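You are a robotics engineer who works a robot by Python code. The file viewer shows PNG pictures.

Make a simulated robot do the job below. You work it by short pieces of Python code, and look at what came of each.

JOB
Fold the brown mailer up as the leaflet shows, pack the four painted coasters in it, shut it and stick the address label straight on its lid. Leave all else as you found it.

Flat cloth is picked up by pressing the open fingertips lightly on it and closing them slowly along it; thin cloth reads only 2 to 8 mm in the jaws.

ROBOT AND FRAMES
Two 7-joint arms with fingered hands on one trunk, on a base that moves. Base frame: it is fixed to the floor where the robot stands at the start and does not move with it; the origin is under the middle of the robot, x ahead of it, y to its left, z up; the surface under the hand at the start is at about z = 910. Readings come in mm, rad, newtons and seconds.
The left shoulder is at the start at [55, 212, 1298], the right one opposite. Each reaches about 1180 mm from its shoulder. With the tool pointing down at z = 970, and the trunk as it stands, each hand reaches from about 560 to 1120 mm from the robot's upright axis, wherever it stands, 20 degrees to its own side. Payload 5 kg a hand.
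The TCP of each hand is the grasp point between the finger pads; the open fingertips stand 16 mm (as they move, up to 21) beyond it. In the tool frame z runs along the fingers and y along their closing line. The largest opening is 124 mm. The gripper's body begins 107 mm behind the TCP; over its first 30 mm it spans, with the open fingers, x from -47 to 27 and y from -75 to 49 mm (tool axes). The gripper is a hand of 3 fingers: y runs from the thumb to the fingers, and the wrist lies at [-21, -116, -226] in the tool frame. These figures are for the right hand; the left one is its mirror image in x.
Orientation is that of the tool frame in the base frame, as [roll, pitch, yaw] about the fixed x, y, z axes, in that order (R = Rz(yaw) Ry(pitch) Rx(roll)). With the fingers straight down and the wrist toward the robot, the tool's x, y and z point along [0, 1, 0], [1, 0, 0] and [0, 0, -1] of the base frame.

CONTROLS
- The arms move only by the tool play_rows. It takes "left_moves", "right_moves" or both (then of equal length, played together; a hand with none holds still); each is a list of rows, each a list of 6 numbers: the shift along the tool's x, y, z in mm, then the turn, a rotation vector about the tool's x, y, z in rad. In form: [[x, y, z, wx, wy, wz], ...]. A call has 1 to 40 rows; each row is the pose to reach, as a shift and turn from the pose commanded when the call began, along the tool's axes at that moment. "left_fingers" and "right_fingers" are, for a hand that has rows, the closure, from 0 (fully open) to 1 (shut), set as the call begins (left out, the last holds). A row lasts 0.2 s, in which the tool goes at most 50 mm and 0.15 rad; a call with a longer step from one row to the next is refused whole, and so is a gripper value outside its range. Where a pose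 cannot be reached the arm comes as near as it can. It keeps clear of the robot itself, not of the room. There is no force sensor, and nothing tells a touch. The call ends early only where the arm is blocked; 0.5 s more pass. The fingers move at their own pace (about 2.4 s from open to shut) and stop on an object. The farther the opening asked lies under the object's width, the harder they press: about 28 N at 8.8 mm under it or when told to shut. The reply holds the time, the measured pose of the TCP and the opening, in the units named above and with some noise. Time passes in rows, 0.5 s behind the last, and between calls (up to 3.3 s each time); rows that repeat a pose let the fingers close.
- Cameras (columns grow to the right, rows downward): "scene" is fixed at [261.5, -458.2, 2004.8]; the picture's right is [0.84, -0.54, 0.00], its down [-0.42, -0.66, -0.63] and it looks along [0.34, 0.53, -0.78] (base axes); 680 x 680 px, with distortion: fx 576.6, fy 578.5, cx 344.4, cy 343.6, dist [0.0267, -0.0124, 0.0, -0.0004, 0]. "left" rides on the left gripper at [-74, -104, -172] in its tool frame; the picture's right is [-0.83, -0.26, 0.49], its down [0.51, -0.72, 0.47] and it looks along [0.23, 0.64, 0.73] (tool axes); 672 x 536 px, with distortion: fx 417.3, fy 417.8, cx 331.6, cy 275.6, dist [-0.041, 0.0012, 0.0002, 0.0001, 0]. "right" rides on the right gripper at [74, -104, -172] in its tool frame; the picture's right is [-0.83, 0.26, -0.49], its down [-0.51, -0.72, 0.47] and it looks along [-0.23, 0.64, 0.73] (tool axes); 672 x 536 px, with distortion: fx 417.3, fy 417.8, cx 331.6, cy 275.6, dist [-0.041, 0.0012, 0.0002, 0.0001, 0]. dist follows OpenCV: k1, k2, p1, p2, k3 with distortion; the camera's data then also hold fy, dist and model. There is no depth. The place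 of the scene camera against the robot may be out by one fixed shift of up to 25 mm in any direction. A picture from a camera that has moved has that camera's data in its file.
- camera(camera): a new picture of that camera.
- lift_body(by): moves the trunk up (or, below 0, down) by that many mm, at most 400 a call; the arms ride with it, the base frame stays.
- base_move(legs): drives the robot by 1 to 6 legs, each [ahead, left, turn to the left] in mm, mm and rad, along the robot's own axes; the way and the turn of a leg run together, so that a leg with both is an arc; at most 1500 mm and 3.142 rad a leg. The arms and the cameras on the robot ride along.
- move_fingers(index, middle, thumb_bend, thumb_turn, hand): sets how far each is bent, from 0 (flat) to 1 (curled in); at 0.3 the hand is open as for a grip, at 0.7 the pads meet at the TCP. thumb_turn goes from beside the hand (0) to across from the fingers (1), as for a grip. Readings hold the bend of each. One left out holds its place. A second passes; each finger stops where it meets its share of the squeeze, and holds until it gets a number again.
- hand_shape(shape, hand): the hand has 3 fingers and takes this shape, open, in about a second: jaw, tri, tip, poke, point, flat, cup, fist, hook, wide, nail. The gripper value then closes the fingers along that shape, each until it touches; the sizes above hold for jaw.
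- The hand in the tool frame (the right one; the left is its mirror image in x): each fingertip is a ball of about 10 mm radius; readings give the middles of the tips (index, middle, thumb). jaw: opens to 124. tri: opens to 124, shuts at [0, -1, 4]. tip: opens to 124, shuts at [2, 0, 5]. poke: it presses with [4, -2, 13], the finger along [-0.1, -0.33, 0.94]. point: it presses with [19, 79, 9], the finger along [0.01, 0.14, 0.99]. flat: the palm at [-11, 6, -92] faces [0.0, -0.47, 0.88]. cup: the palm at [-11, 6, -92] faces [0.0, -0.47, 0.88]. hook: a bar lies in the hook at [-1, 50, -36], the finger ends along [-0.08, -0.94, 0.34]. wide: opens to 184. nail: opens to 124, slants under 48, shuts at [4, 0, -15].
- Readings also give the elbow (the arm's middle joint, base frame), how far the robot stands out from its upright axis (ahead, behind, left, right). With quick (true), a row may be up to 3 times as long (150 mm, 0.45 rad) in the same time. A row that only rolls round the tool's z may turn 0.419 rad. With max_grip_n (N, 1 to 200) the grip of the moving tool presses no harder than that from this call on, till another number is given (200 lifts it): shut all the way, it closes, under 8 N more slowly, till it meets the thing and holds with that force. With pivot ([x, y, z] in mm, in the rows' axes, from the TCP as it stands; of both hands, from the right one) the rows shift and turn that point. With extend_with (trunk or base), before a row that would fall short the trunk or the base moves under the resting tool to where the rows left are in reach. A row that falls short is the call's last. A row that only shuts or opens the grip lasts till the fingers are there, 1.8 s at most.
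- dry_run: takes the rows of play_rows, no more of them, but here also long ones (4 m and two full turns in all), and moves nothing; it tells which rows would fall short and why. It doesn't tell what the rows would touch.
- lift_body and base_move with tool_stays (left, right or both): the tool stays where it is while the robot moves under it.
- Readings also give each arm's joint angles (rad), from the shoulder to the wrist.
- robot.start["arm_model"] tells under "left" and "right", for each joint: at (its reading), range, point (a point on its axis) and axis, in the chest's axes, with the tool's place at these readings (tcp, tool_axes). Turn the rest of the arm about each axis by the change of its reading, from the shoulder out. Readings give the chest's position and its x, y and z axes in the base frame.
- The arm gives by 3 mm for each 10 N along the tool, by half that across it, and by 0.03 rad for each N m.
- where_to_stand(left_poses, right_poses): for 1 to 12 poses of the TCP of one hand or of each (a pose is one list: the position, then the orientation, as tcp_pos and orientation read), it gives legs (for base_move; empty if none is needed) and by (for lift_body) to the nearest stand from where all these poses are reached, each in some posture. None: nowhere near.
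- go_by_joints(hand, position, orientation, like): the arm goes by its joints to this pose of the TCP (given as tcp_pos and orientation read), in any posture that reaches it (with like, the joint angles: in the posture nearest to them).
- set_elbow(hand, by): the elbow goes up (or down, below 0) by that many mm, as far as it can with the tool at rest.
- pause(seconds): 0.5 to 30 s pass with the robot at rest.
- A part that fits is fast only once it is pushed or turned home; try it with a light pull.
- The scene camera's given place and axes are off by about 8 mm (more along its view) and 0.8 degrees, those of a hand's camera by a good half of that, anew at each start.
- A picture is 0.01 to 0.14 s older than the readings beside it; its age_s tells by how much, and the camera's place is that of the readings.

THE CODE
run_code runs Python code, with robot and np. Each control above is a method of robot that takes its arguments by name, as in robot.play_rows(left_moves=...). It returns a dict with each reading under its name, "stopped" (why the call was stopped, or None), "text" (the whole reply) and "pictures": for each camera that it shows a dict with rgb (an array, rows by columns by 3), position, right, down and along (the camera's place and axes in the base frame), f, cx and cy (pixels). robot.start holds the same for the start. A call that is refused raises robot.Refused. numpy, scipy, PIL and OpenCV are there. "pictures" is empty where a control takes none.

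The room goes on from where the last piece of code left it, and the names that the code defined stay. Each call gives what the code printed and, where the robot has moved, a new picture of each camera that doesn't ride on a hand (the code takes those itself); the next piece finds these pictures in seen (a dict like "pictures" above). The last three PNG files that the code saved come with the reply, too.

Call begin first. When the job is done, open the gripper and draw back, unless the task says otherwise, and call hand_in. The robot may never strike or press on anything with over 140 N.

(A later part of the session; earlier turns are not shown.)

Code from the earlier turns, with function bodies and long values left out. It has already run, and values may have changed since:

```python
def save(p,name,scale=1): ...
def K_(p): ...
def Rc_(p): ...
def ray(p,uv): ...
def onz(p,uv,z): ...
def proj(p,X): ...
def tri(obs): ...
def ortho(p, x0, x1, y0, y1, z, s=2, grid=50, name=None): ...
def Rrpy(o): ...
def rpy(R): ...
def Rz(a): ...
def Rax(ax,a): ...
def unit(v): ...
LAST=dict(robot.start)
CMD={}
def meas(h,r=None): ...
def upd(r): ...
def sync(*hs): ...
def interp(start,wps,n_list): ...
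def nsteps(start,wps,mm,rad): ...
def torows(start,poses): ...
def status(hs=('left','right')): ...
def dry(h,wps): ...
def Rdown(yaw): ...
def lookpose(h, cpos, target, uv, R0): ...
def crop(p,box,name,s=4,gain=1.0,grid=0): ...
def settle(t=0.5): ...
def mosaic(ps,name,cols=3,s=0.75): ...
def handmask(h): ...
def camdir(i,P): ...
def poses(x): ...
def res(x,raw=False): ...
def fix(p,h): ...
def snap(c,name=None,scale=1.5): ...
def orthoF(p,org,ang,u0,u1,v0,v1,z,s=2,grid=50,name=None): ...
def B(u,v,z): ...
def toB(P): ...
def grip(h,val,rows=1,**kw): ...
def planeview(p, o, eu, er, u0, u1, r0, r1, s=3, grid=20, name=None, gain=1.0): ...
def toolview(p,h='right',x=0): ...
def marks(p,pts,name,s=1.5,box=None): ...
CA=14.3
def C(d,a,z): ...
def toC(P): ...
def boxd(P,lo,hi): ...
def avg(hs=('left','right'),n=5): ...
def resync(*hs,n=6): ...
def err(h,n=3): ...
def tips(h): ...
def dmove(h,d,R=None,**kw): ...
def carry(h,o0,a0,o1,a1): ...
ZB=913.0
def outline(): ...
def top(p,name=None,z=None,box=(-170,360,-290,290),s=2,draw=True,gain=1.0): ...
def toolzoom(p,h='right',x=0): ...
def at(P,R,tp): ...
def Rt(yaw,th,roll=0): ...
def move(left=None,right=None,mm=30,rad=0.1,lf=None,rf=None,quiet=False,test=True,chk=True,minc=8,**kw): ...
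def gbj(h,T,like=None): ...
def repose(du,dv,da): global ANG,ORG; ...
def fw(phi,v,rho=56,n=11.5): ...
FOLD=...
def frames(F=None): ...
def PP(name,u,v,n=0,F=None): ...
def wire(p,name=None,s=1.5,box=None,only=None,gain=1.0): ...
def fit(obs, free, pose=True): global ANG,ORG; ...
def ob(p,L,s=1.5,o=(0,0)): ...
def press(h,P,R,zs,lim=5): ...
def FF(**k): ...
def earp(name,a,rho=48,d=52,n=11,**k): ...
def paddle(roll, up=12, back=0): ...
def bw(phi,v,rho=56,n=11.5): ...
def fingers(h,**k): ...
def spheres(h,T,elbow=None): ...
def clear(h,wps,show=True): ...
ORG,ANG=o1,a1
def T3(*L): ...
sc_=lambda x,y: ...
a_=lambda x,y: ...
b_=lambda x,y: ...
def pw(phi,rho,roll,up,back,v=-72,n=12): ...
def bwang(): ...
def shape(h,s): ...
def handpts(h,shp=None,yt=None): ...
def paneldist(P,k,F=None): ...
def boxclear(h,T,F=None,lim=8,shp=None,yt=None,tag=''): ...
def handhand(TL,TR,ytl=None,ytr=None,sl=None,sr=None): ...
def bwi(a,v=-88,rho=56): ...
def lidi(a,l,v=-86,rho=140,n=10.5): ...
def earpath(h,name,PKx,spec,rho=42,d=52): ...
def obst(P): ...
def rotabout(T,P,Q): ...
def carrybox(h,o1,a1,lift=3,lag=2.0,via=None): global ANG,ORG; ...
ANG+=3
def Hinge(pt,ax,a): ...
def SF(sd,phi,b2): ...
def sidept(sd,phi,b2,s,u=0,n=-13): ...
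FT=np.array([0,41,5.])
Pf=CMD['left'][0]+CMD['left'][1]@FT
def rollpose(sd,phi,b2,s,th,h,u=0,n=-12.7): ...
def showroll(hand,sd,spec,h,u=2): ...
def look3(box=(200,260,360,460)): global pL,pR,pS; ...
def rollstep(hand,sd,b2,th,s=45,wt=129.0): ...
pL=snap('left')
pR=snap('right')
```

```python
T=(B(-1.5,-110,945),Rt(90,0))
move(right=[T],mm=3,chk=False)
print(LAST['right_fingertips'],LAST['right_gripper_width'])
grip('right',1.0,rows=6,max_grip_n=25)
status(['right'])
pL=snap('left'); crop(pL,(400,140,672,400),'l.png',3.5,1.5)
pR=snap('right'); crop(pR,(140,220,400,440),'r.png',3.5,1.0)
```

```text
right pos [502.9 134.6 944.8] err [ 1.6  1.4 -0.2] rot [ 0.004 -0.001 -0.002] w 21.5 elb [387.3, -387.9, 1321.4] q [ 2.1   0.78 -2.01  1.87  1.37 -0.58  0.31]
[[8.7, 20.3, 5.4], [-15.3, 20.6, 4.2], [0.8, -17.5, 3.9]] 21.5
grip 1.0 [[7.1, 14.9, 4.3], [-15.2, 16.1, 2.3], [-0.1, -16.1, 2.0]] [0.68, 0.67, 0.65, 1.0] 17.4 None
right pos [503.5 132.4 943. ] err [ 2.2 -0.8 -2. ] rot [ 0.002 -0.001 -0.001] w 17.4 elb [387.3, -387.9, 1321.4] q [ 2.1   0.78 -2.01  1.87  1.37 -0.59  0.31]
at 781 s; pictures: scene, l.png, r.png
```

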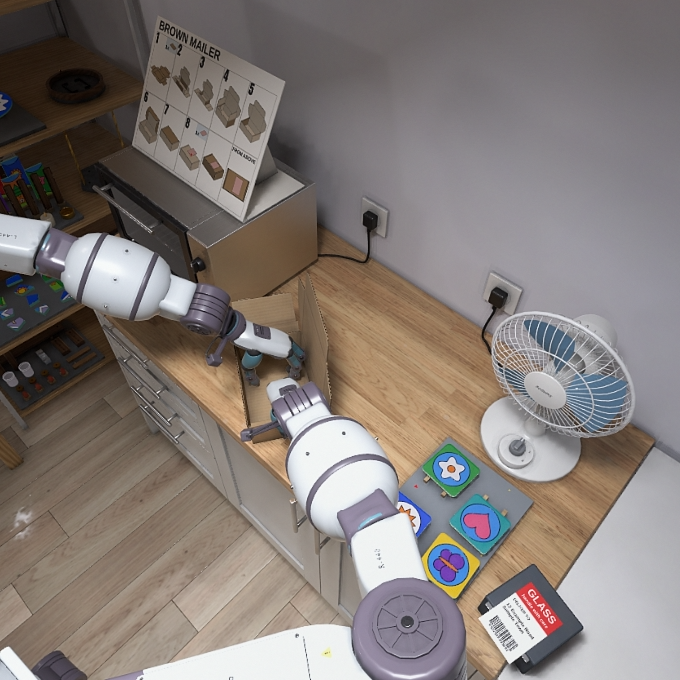

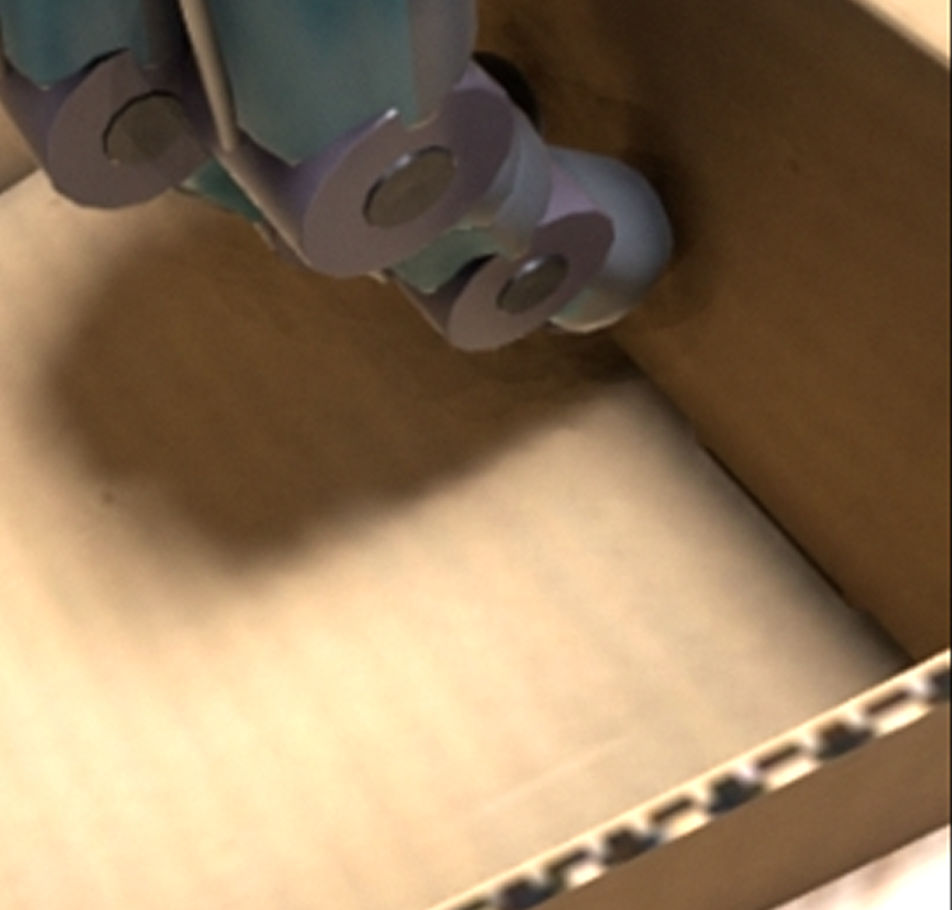

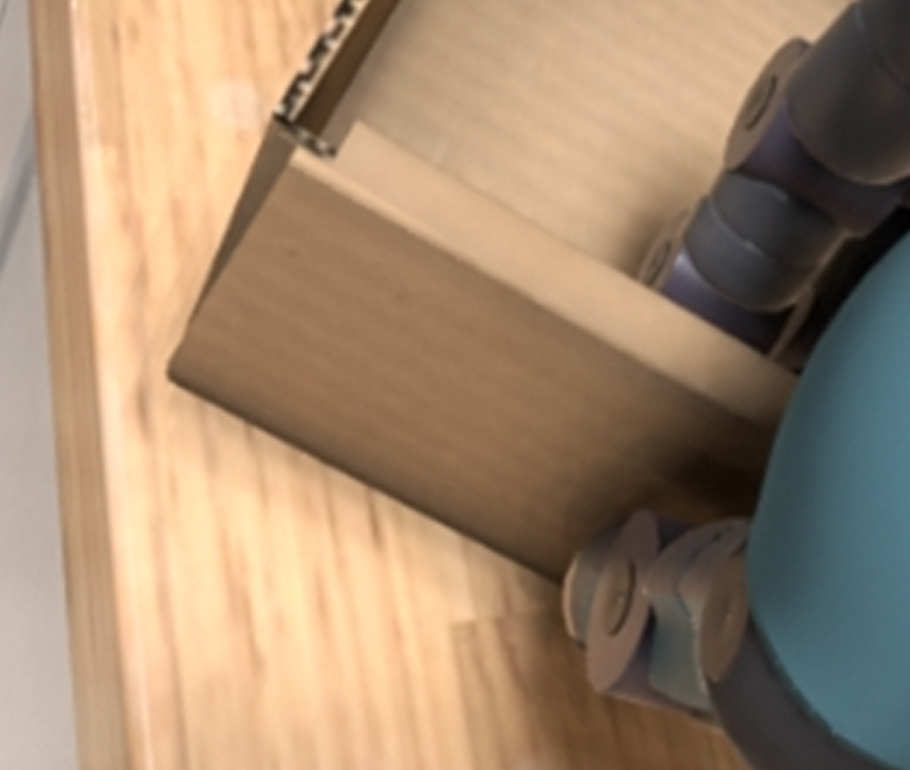

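```python
settle(1.0); print(LAST['right_fingertips'],LAST['right_gripper_width']); status()
FOLD.update(SF('R',90,180))
pL=snap('left'); wire(pL,'l.png',3.5,(400,140,672,400),only=['base'],gain=1.5)
crop(pL,(560,240,672,350),'l0.png',8,2.0)
print([toB(onz(pL,np.array(px)/3.5+[400,140],ZB)).round(1) for px in [(705,447),(845,603),(640,372),(905,665)]])
```

```text
[[8.5, 11.9, 3.6], [-13.9, 13.0, 2.3], [0.1, -12.1, 1.8]] 15.1
left pos [546.3 272.8 929.8] err [0.4 1.6 7.4] rot [-0.002 -0.022 -0.001] w 62.1 elb [107.4, 539.5, 1347.4] q [ 2.15  0.57 -2.12  1.64  1.34 -0.54  0.58]
right pos [502.8 131.9 942. ] err [ 1.5 -1.3 -3. ] rot [-0.002  0.001 -0.003] w 15.1 elb [387.3, -387.9, 1321.4] q [ 2.1   0.78 -2.01  1.87  1.37 -0.59  0.31]
[array([-25.2, -97.8, 913. ]), array([-49.1, -97.4, 913. ]), array([-12.3, -98.2, 913. ]), array([-57.8, -97.7, 913. ])]
at 782 s; pictures: scene, l.png, l0.png
```

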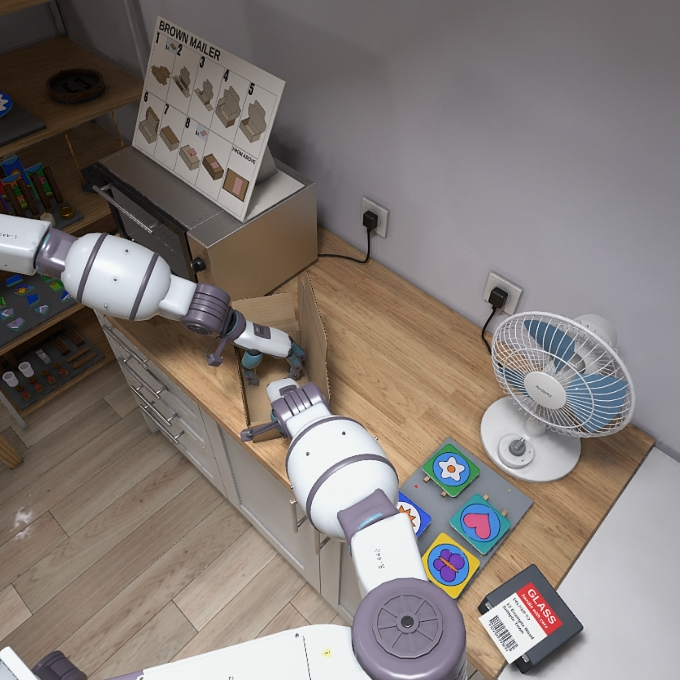

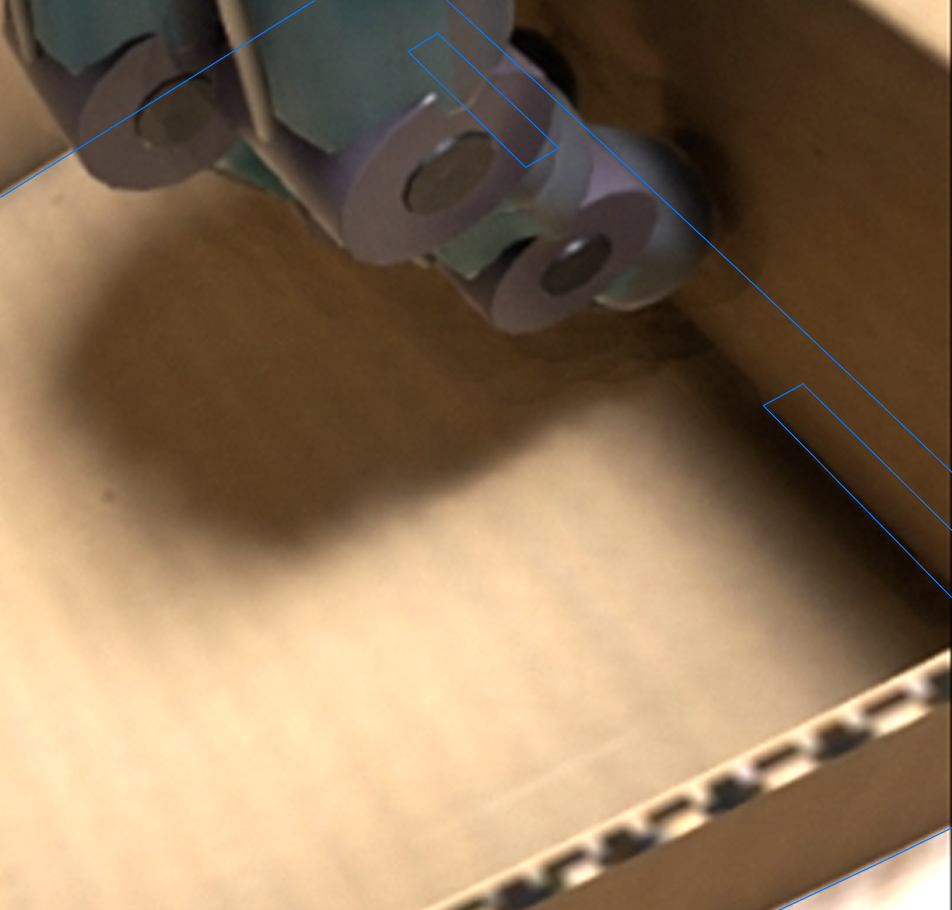

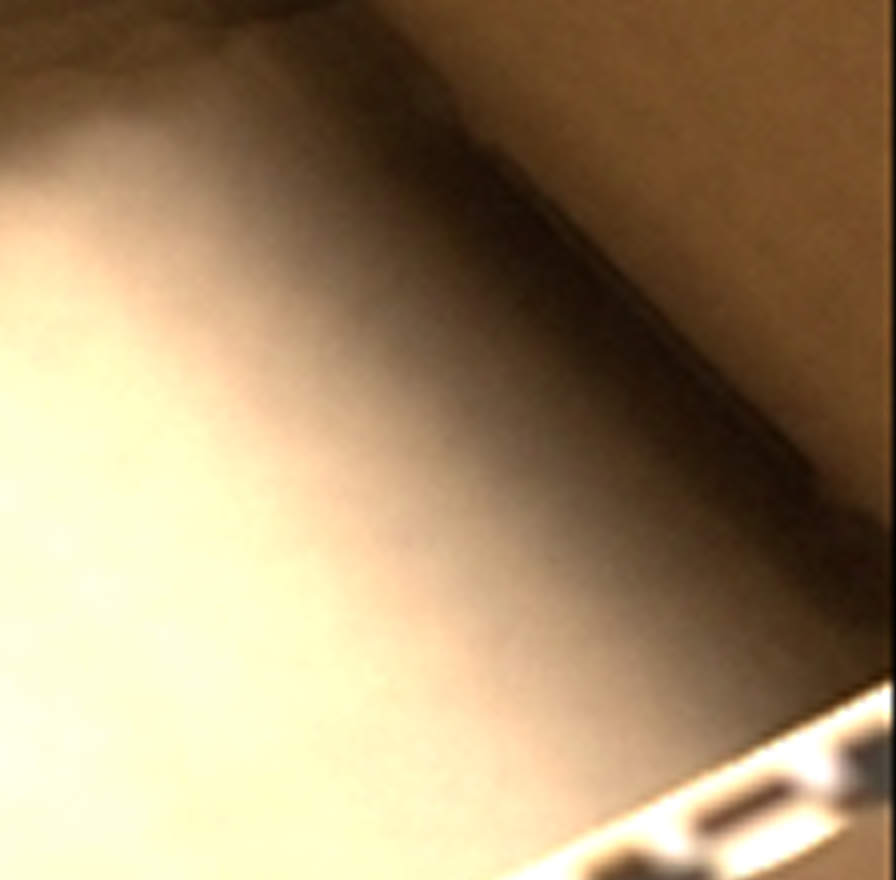

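```python
for i in range(2):
    settle(1.0); print(LAST['right_fingertips'],LAST['right_gripper_width'],(meas('right')[0]-CMD['right'][0]).round(1))
move(right=[(B(-1.5,-111,938),Rt(90,0))],mm=2,chk=False)
settle(1.0); print(LAST['right_fingertips'],LAST['right_gripper_width'],(meas('right')[0]-CMD['right'][0]).round(1))
pL=snap('left'); wire(pL,'l.png',3.5,(400,140,672,400),only=['base'],gain=1.5)
crop(pL,(560,240,672,350),'l0.png',8,3.0)
pR=snap('right'); crop(pR,(140,220,400,440),'r.png',3.5,1.0)
```

```text
[[9.3, 11.4, 3.2], [-13.9, 13.0, 2.3], [0.5, -12.8, 0.4]] 13.3 [ 1.7 -1.4 -3.1]
[[9.3, 11.4, 3.2], [-13.9, 13.0, 2.3], [0.5, -12.8, 0.4]] 13.3 [ 1.7 -1.4 -3.1]
 right pos [503.4 131.3 941.1] err [ 2.4 -1.   3.1] rot [ 0.001 -0.002 -0.004] w 13.7 elb [387.9, -388.5, 1319.3] q [ 2.1   0.78 -2.01  1.87  1.36 -0.58  0.31]
[[9.3, 11.4, 3.2], [-13.9, 13.0, 2.3], [0.5, -12.8, 0.4]] 13.7 [ 2.4 -1.1  3.1]
at 786 s; pictures: scene, l.png, l0.png, r.png
```

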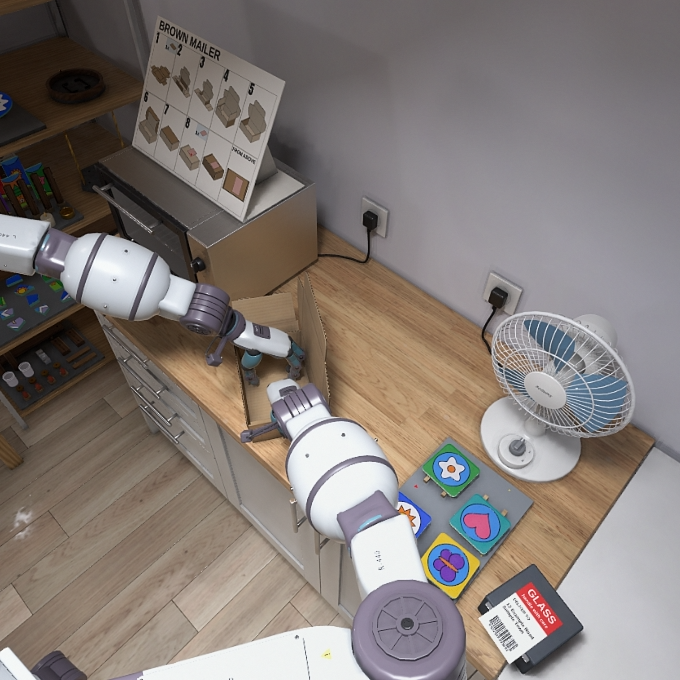

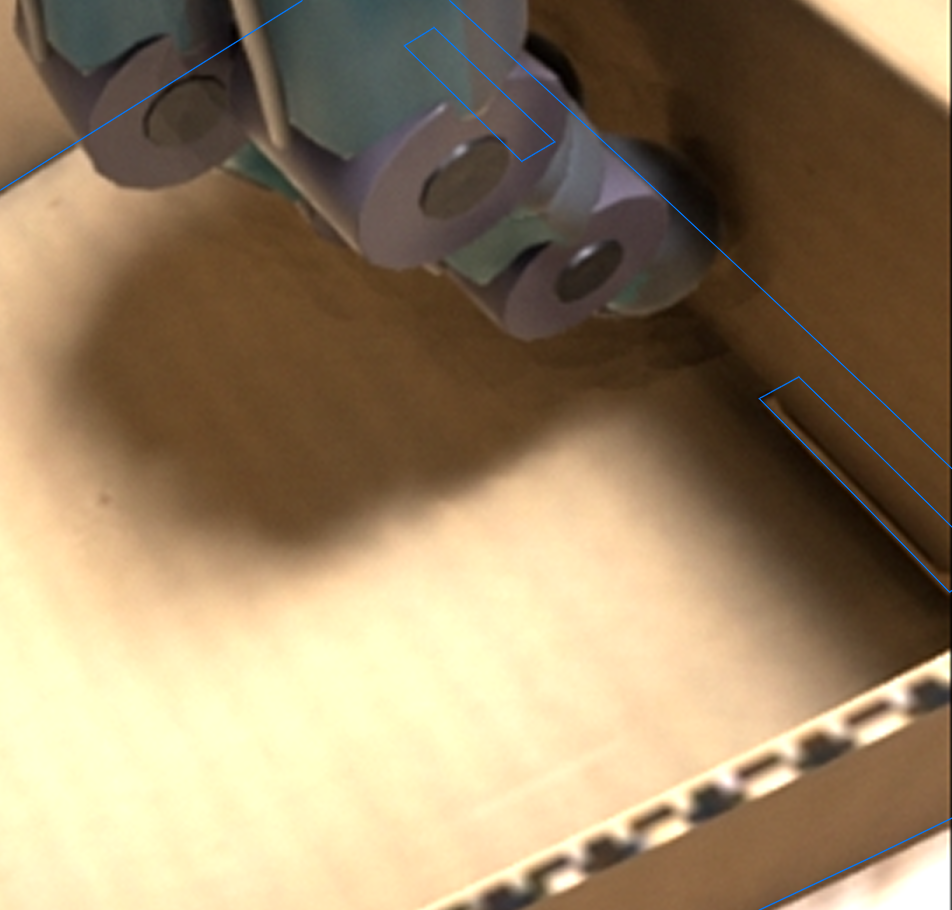

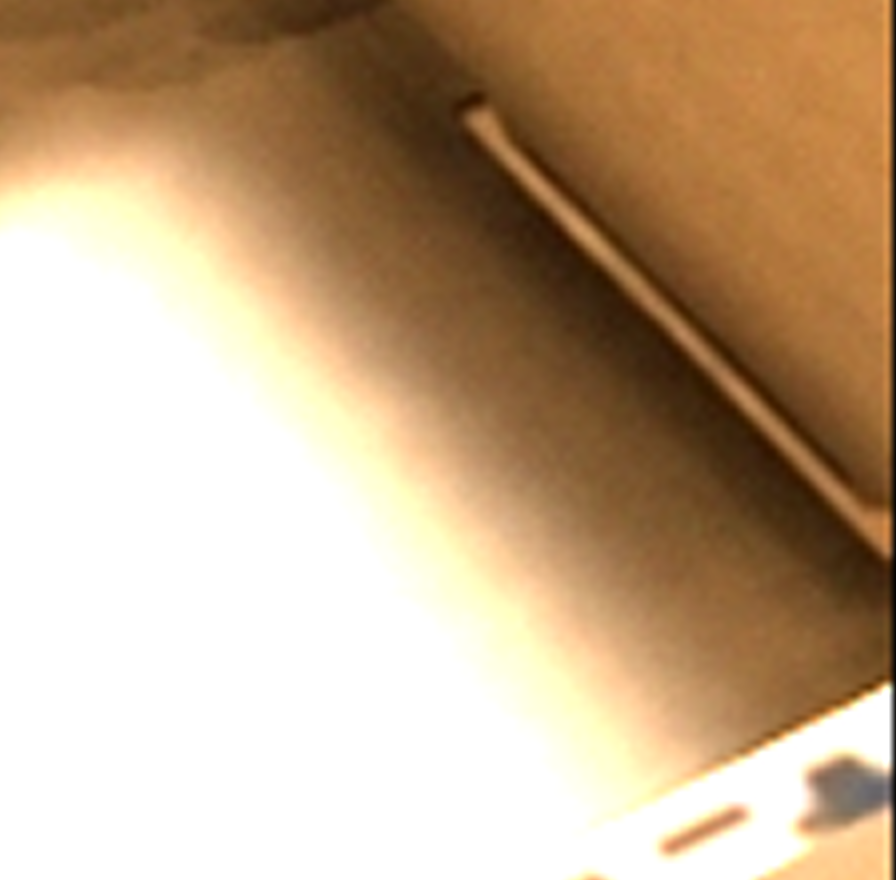

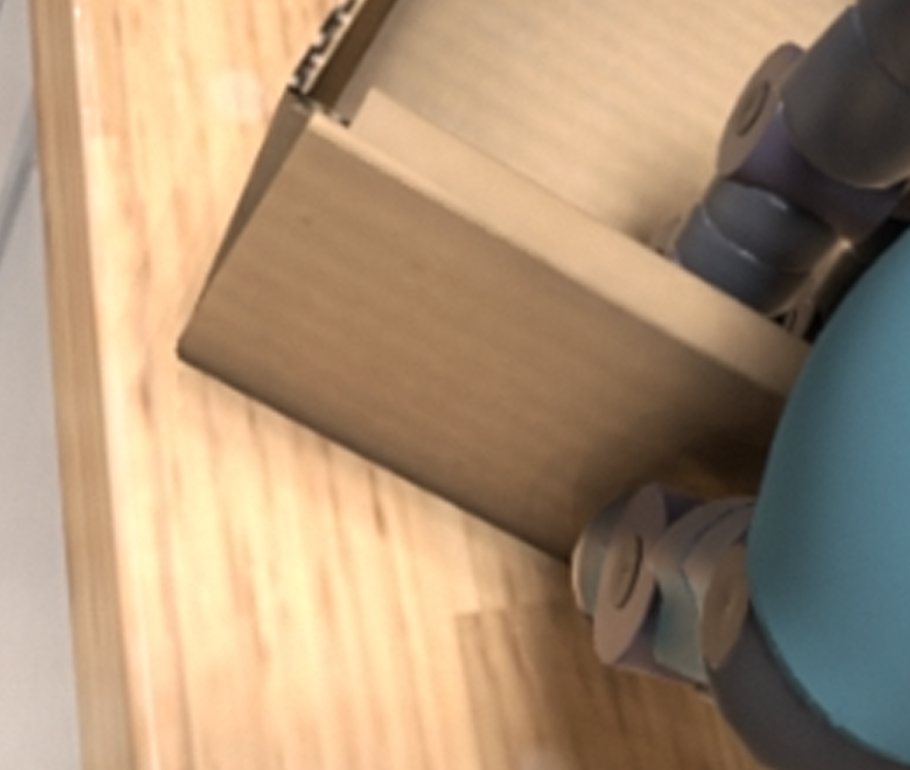

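```python
settle(4)
move(right=[(B(-1.5,-111,941),Rt(90,0))],mm=2,chk=False,quiet=True)
grip('right',0.8,rows=4)
pL=snap('left'); crop(pL,(400,140,672,400),'l0.png',3.5,1.5)
grip('right',0.65,rows=3)
move(right=[(B(-1.5,-111,1020),Rt(90,0)),(B(-20,-200,1060),Rt(80,15))],mm=12)
pL=snap('left'); crop(pL,(400,0,672,400),'l.png',2.5,1.7)
pR=snap('right'); wire(pR,'r.png')
```

```text
grip 0.8 [[9.1, 22.2, 4.3], [-16.7, 21.1, 5.5], [0.2, -22.6, 3.6]] [0.63, 0.63, 0.62, 1.0] 25.4 None
grip 0.65 [[8.8, 31.6, 4.7], [-16.5, 31.6, 5.0], [-0.3, -32.1, 3.7]] [0.56, 0.56, 0.57, 1.0] 43.6 None
 right pos [ 454.7   54.3 1059. ] err [-0.1  0.3 -1. ] rot [-0.001  0.002 -0.002] w 43.6 elb [302.7, -529.8, 1329.1] q [ 2.22  1.12 -1.95  2.24  1.   -0.59  0.72]
at 798 s; pictures: scene, l0.png, l.png, r.png
```

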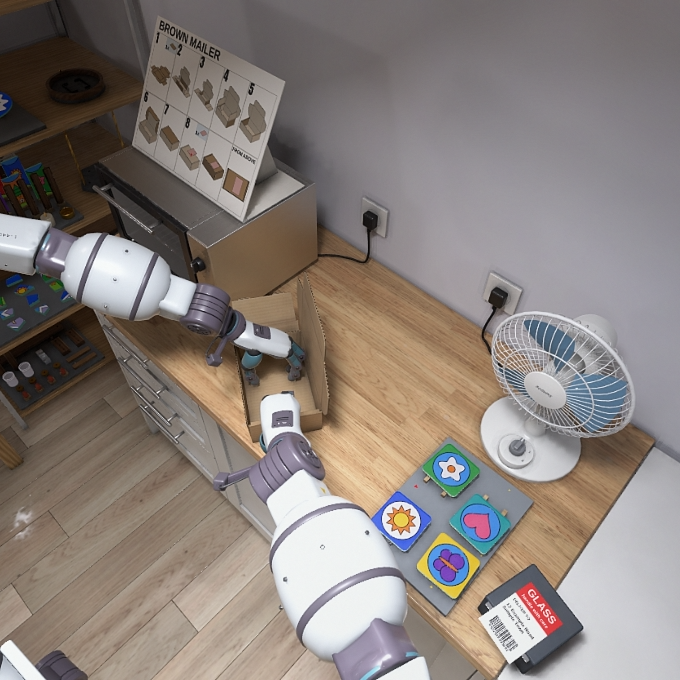

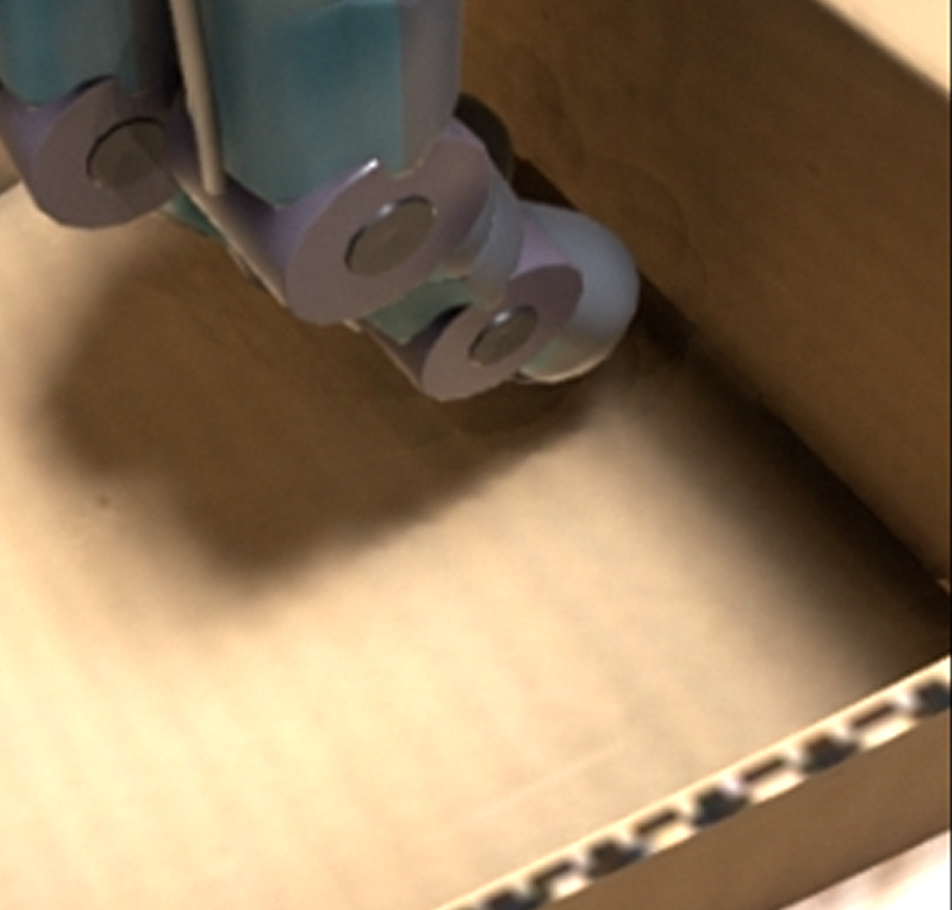

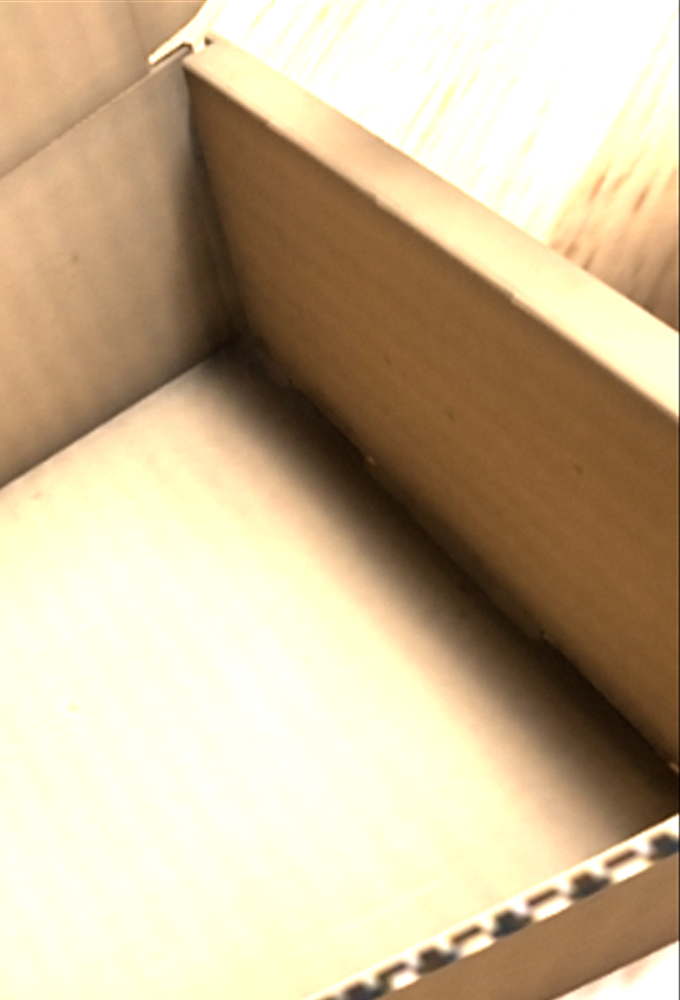

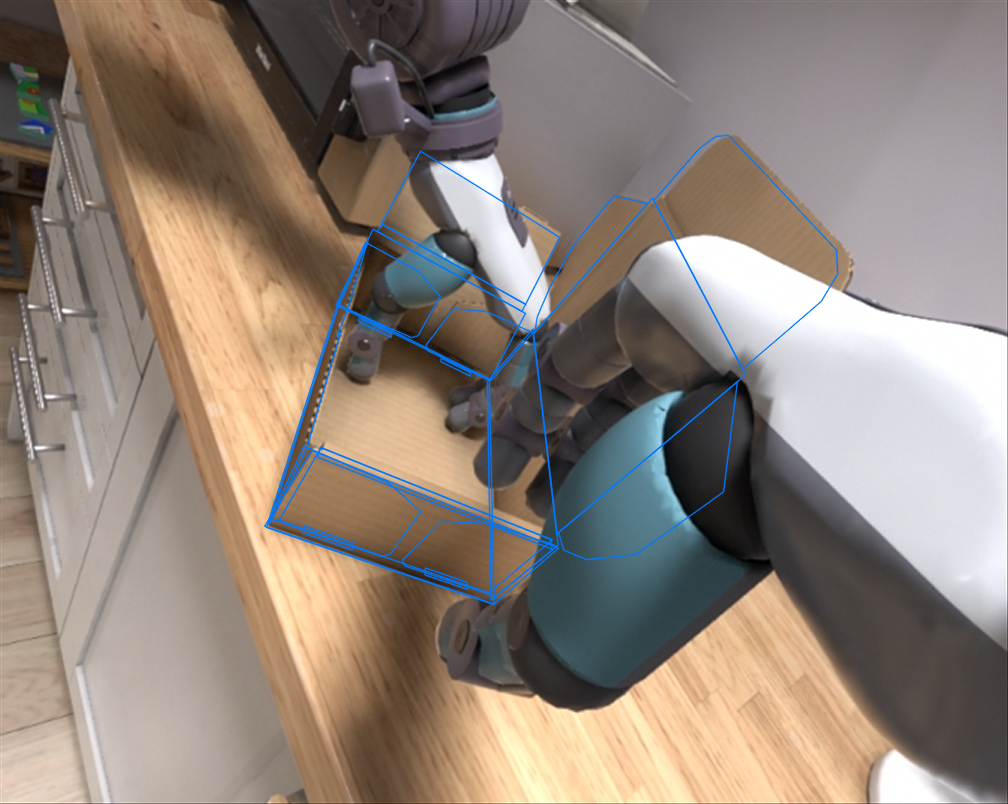

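```python
FOLD.update(back=89,front=87,earFR=90,earBR=90)
move(right=[(B(-60,-300,1090),Rt(70,15))],mm=25)
move(left=[(B(-5,35,936),Rt(0,0)),(B(-14,30,950),Rt(0,0)),(B(-20,20,1015),Rt(0,0)),(B(-78,0,1015),Rt(0,0))],mm=10)
pL=snap('left'); wire(pL,'l.png')
move(left=[(B(-78,0,962),Rt(0,0))],mm=10)
grip('left',1.0,rows=8,max_grip_n=20); settle(0.5); print(LAST['left_gripper_width'])
o1=C(552,20,0); a1=30
T1=carry('left',ORG,ANG,o1,a1); clear('left',[T1]); dry('left',[T1])
```

```text
right pos [ 384.6  -27.5 1090.9] err [-0.1  0.2  0.9] rot [ 0.005 -0.003 -0.002] w 43.1 elb [220.3, -608.4, 1313.5] q [ 2.31  1.37 -1.94  2.51  0.92 -0.79  0.89]
 left pos [ 462.6  262.4 1013.2] err [-1.8  0.4 -1.8] rot [ 0.001 -0.009 -0.002] w 61.8 elb [34.9, 583.9, 1389.3] q [ 2.3   0.73 -2.09  1.94  1.26 -0.66  0.72]
 left pos [462.5 262.3 960.3] err [-1.9  0.3 -1.7] rot [ 0.002 -0.007 -0.001] w 61.8 elb [50.0, 583.2, 1360.1] q [ 2.23  0.72 -2.12  1.92  1.14 -0.61  0.79]
grip 1.0 [[-7.0, 6.6, 5.5], [15.4, 6.9, 3.2], [-0.2, -10.9, 3.1]] [0.7, 0.71, 0.69, 1.0] 0.1 None
0.1
clear left {'oven': (169, 0), 'leaf': (269, 4), 'fan': (371, 5), 'counter': (119, 6), 'mat': (217, 1), 'wall': (469, 5), 'disp': (396, 1), 'other': 6} (6, 1, 13)
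3 every row is in reach
left fingertips at the last pose, as now bent (base frame): [[470.0, 115.0, 956.0], [459.0, 134.0, 958.0], [451.0, 112.0, 957.0]]
at 809 s; pictures: scene, l.png
```

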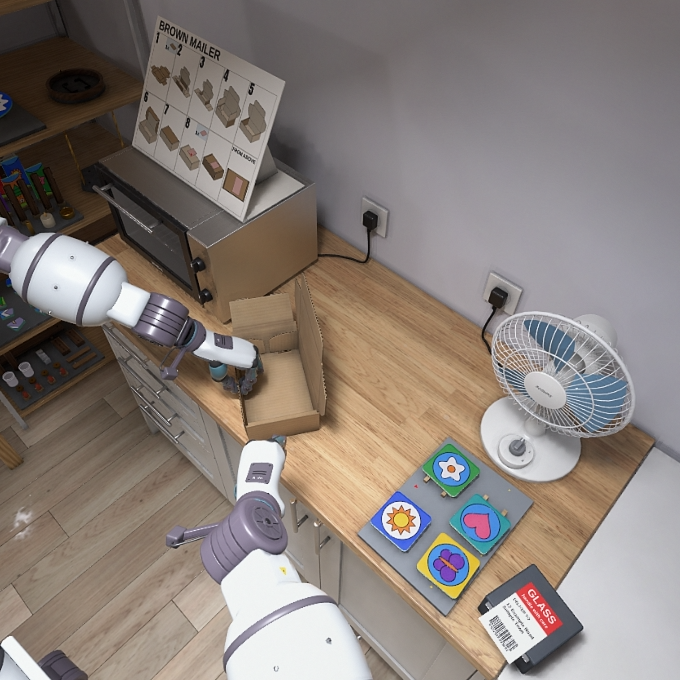

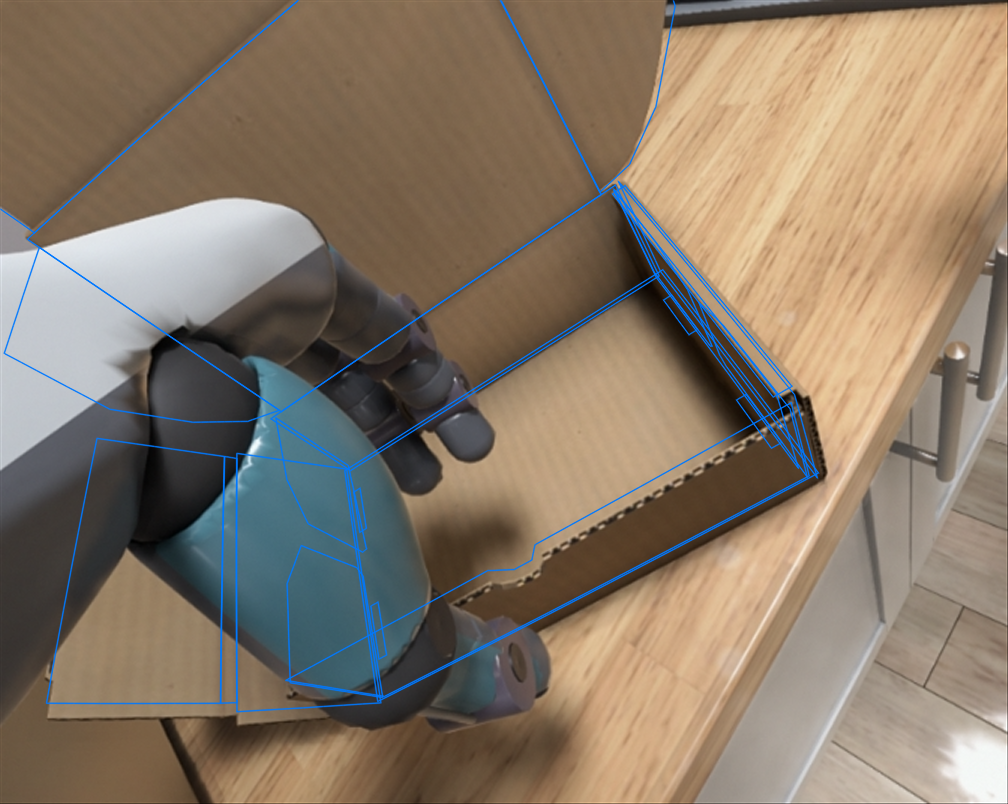

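```python
TR=(C(560,-400,1110),Rdown(CA+35)@Rax([1,0,0],-5))
clear('right',[TR])
move(right=[TR],mm=30)
pC1=snap('right','r')
carrybox('left',o1,a1,lift=3,lag=0)
grip('left',0.6,rows=6)
move(left=[(B(-78,0,1030),Rt(0,0))],mm=15)
pL0=snap('left'); wire(pL0,'l0.png')
pS=snap('scene'); wire(pS,'s.png',3,(160,260,420,480))
```

```text
clear right {'oven': (481, 13), 'leaf': (541, 13), 'fan': (165, 5), 'counter': (250, 6), 'mat': (219, 6), 'wall': (428, 5), 'disp': (118, 15), 'other': 220} (220, 13, 1)
 right pos [ 641.5 -250.4 1108.5] err [ 0.1 -1.1 -1.5] rot [ 0.004  0.001 -0.003] w 43.1 elb [203.5, -617.5, 1308.4] q [ 2.24  1.41 -1.8   1.75  1.77 -0.88 -0.23]
 left pos [459.4 117.1 962.2] err [-3.   0.4 -2.8] rot [ 0.001 -0.004 -0.005] w 0.1 elb [180.3, 463.4, 1333.9] q [ 2.1   0.35 -1.92  1.97  0.92 -1.43  1.93]
grip 0.6 [[-9.7, 33.9, 5.9], [14.4, 33.7, 5.1], [1.7, -36.4, 3.3]] [0.54, 0.54, 0.55, 1.0] 49.2 None
 left pos [ 459.   116.6 1028.5] err [-3.4 -0.1 -1.5] rot [ 0.001 -0.004 -0.005] w 49.2 elb [172.4, 466.8, 1369.3] q [ 2.18  0.37 -1.86  2.    1.02 -1.46  1.88]
at 824 s; pictures: scene, r.png, l0.png, s.png
```

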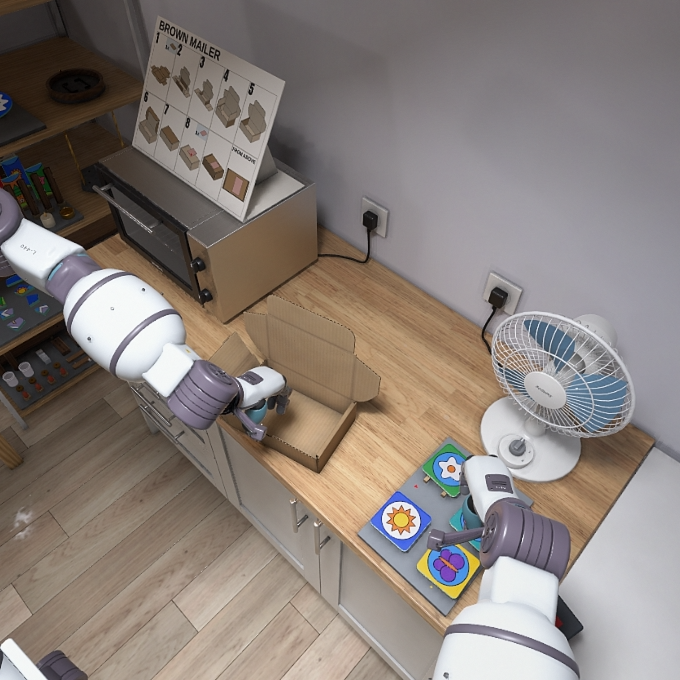

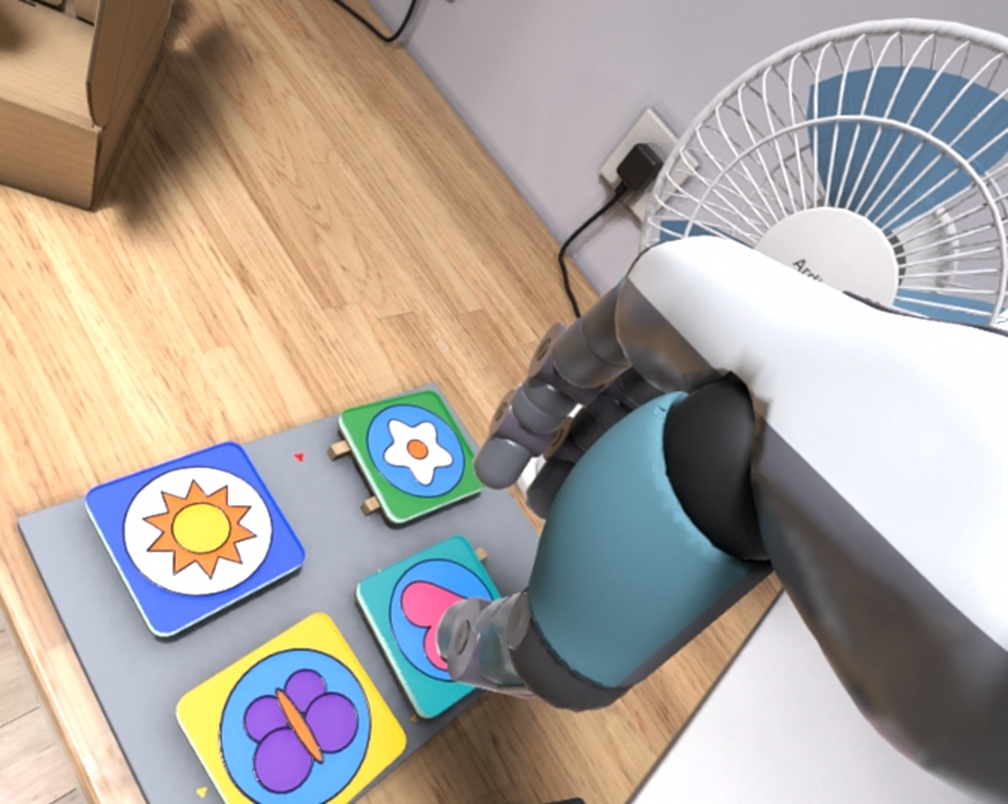

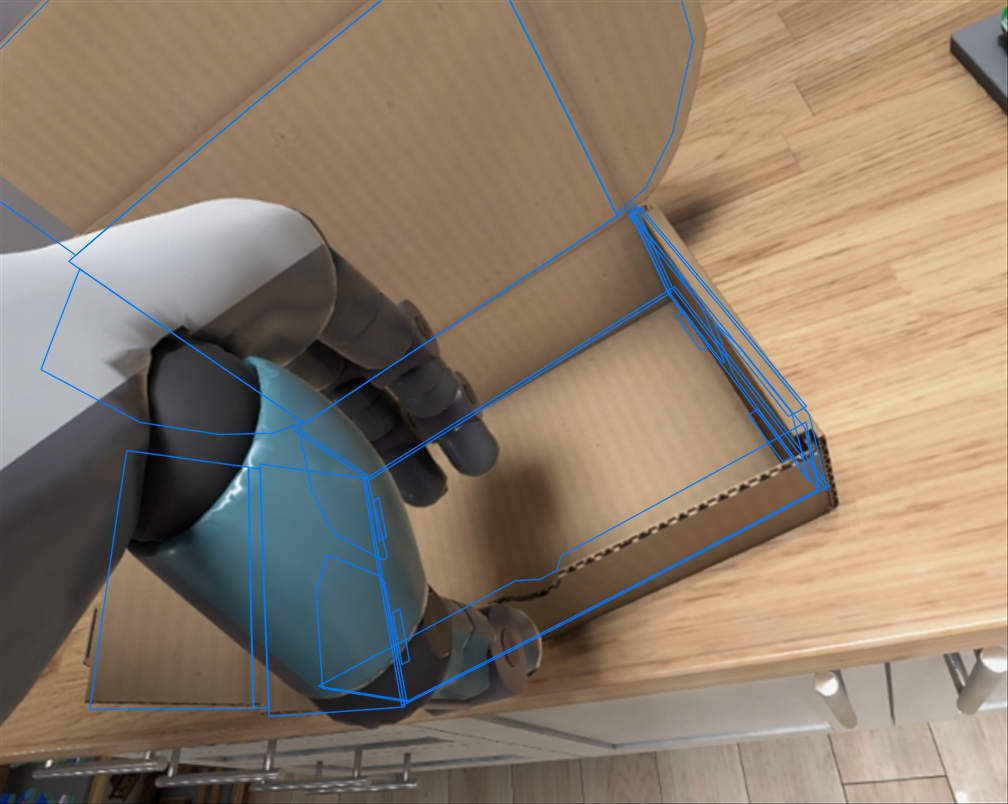

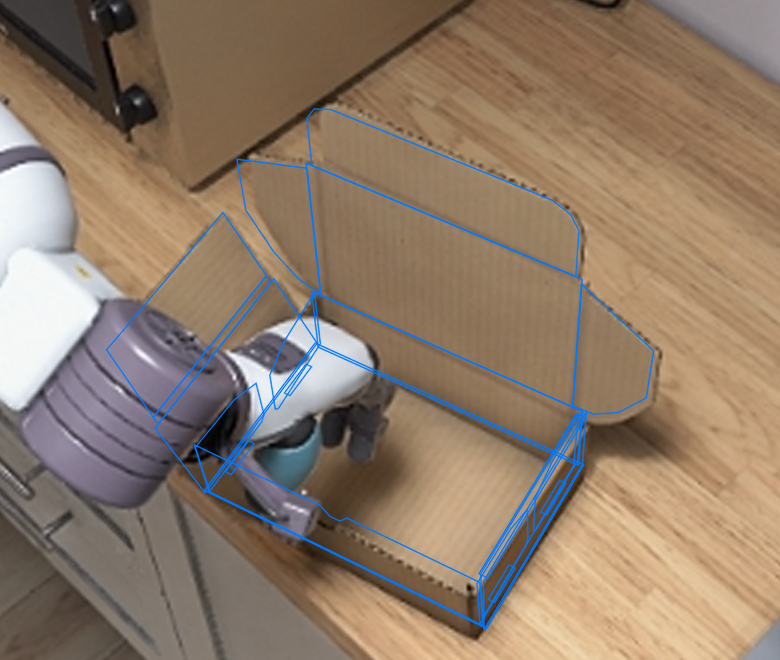

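```python
move(left=[(B(-90,40,1120),Rt(-10,5)),(B(-60,200,1130),Rt(-55,15)),(B(-20,280,1070),Rt(-85,30))],mm=25)
pL=snap('left'); wire(pL,'l.png')
pS=snap('scene'); wire(pS,'s.png',4,(180,270,400,490))
```

```text
left pos [ 370.9  390.4 1067.8] err [-1.7  2.2 -2.2] rot [-0.001 -0.006 -0.003] w 49.1 elb [-164.8, 657.4, 1261.5] q [ 1.79  1.21 -1.56  1.82  2.58 -0.73 -1.29]
at 828 s; pictures: scene, l.png, s.png
```

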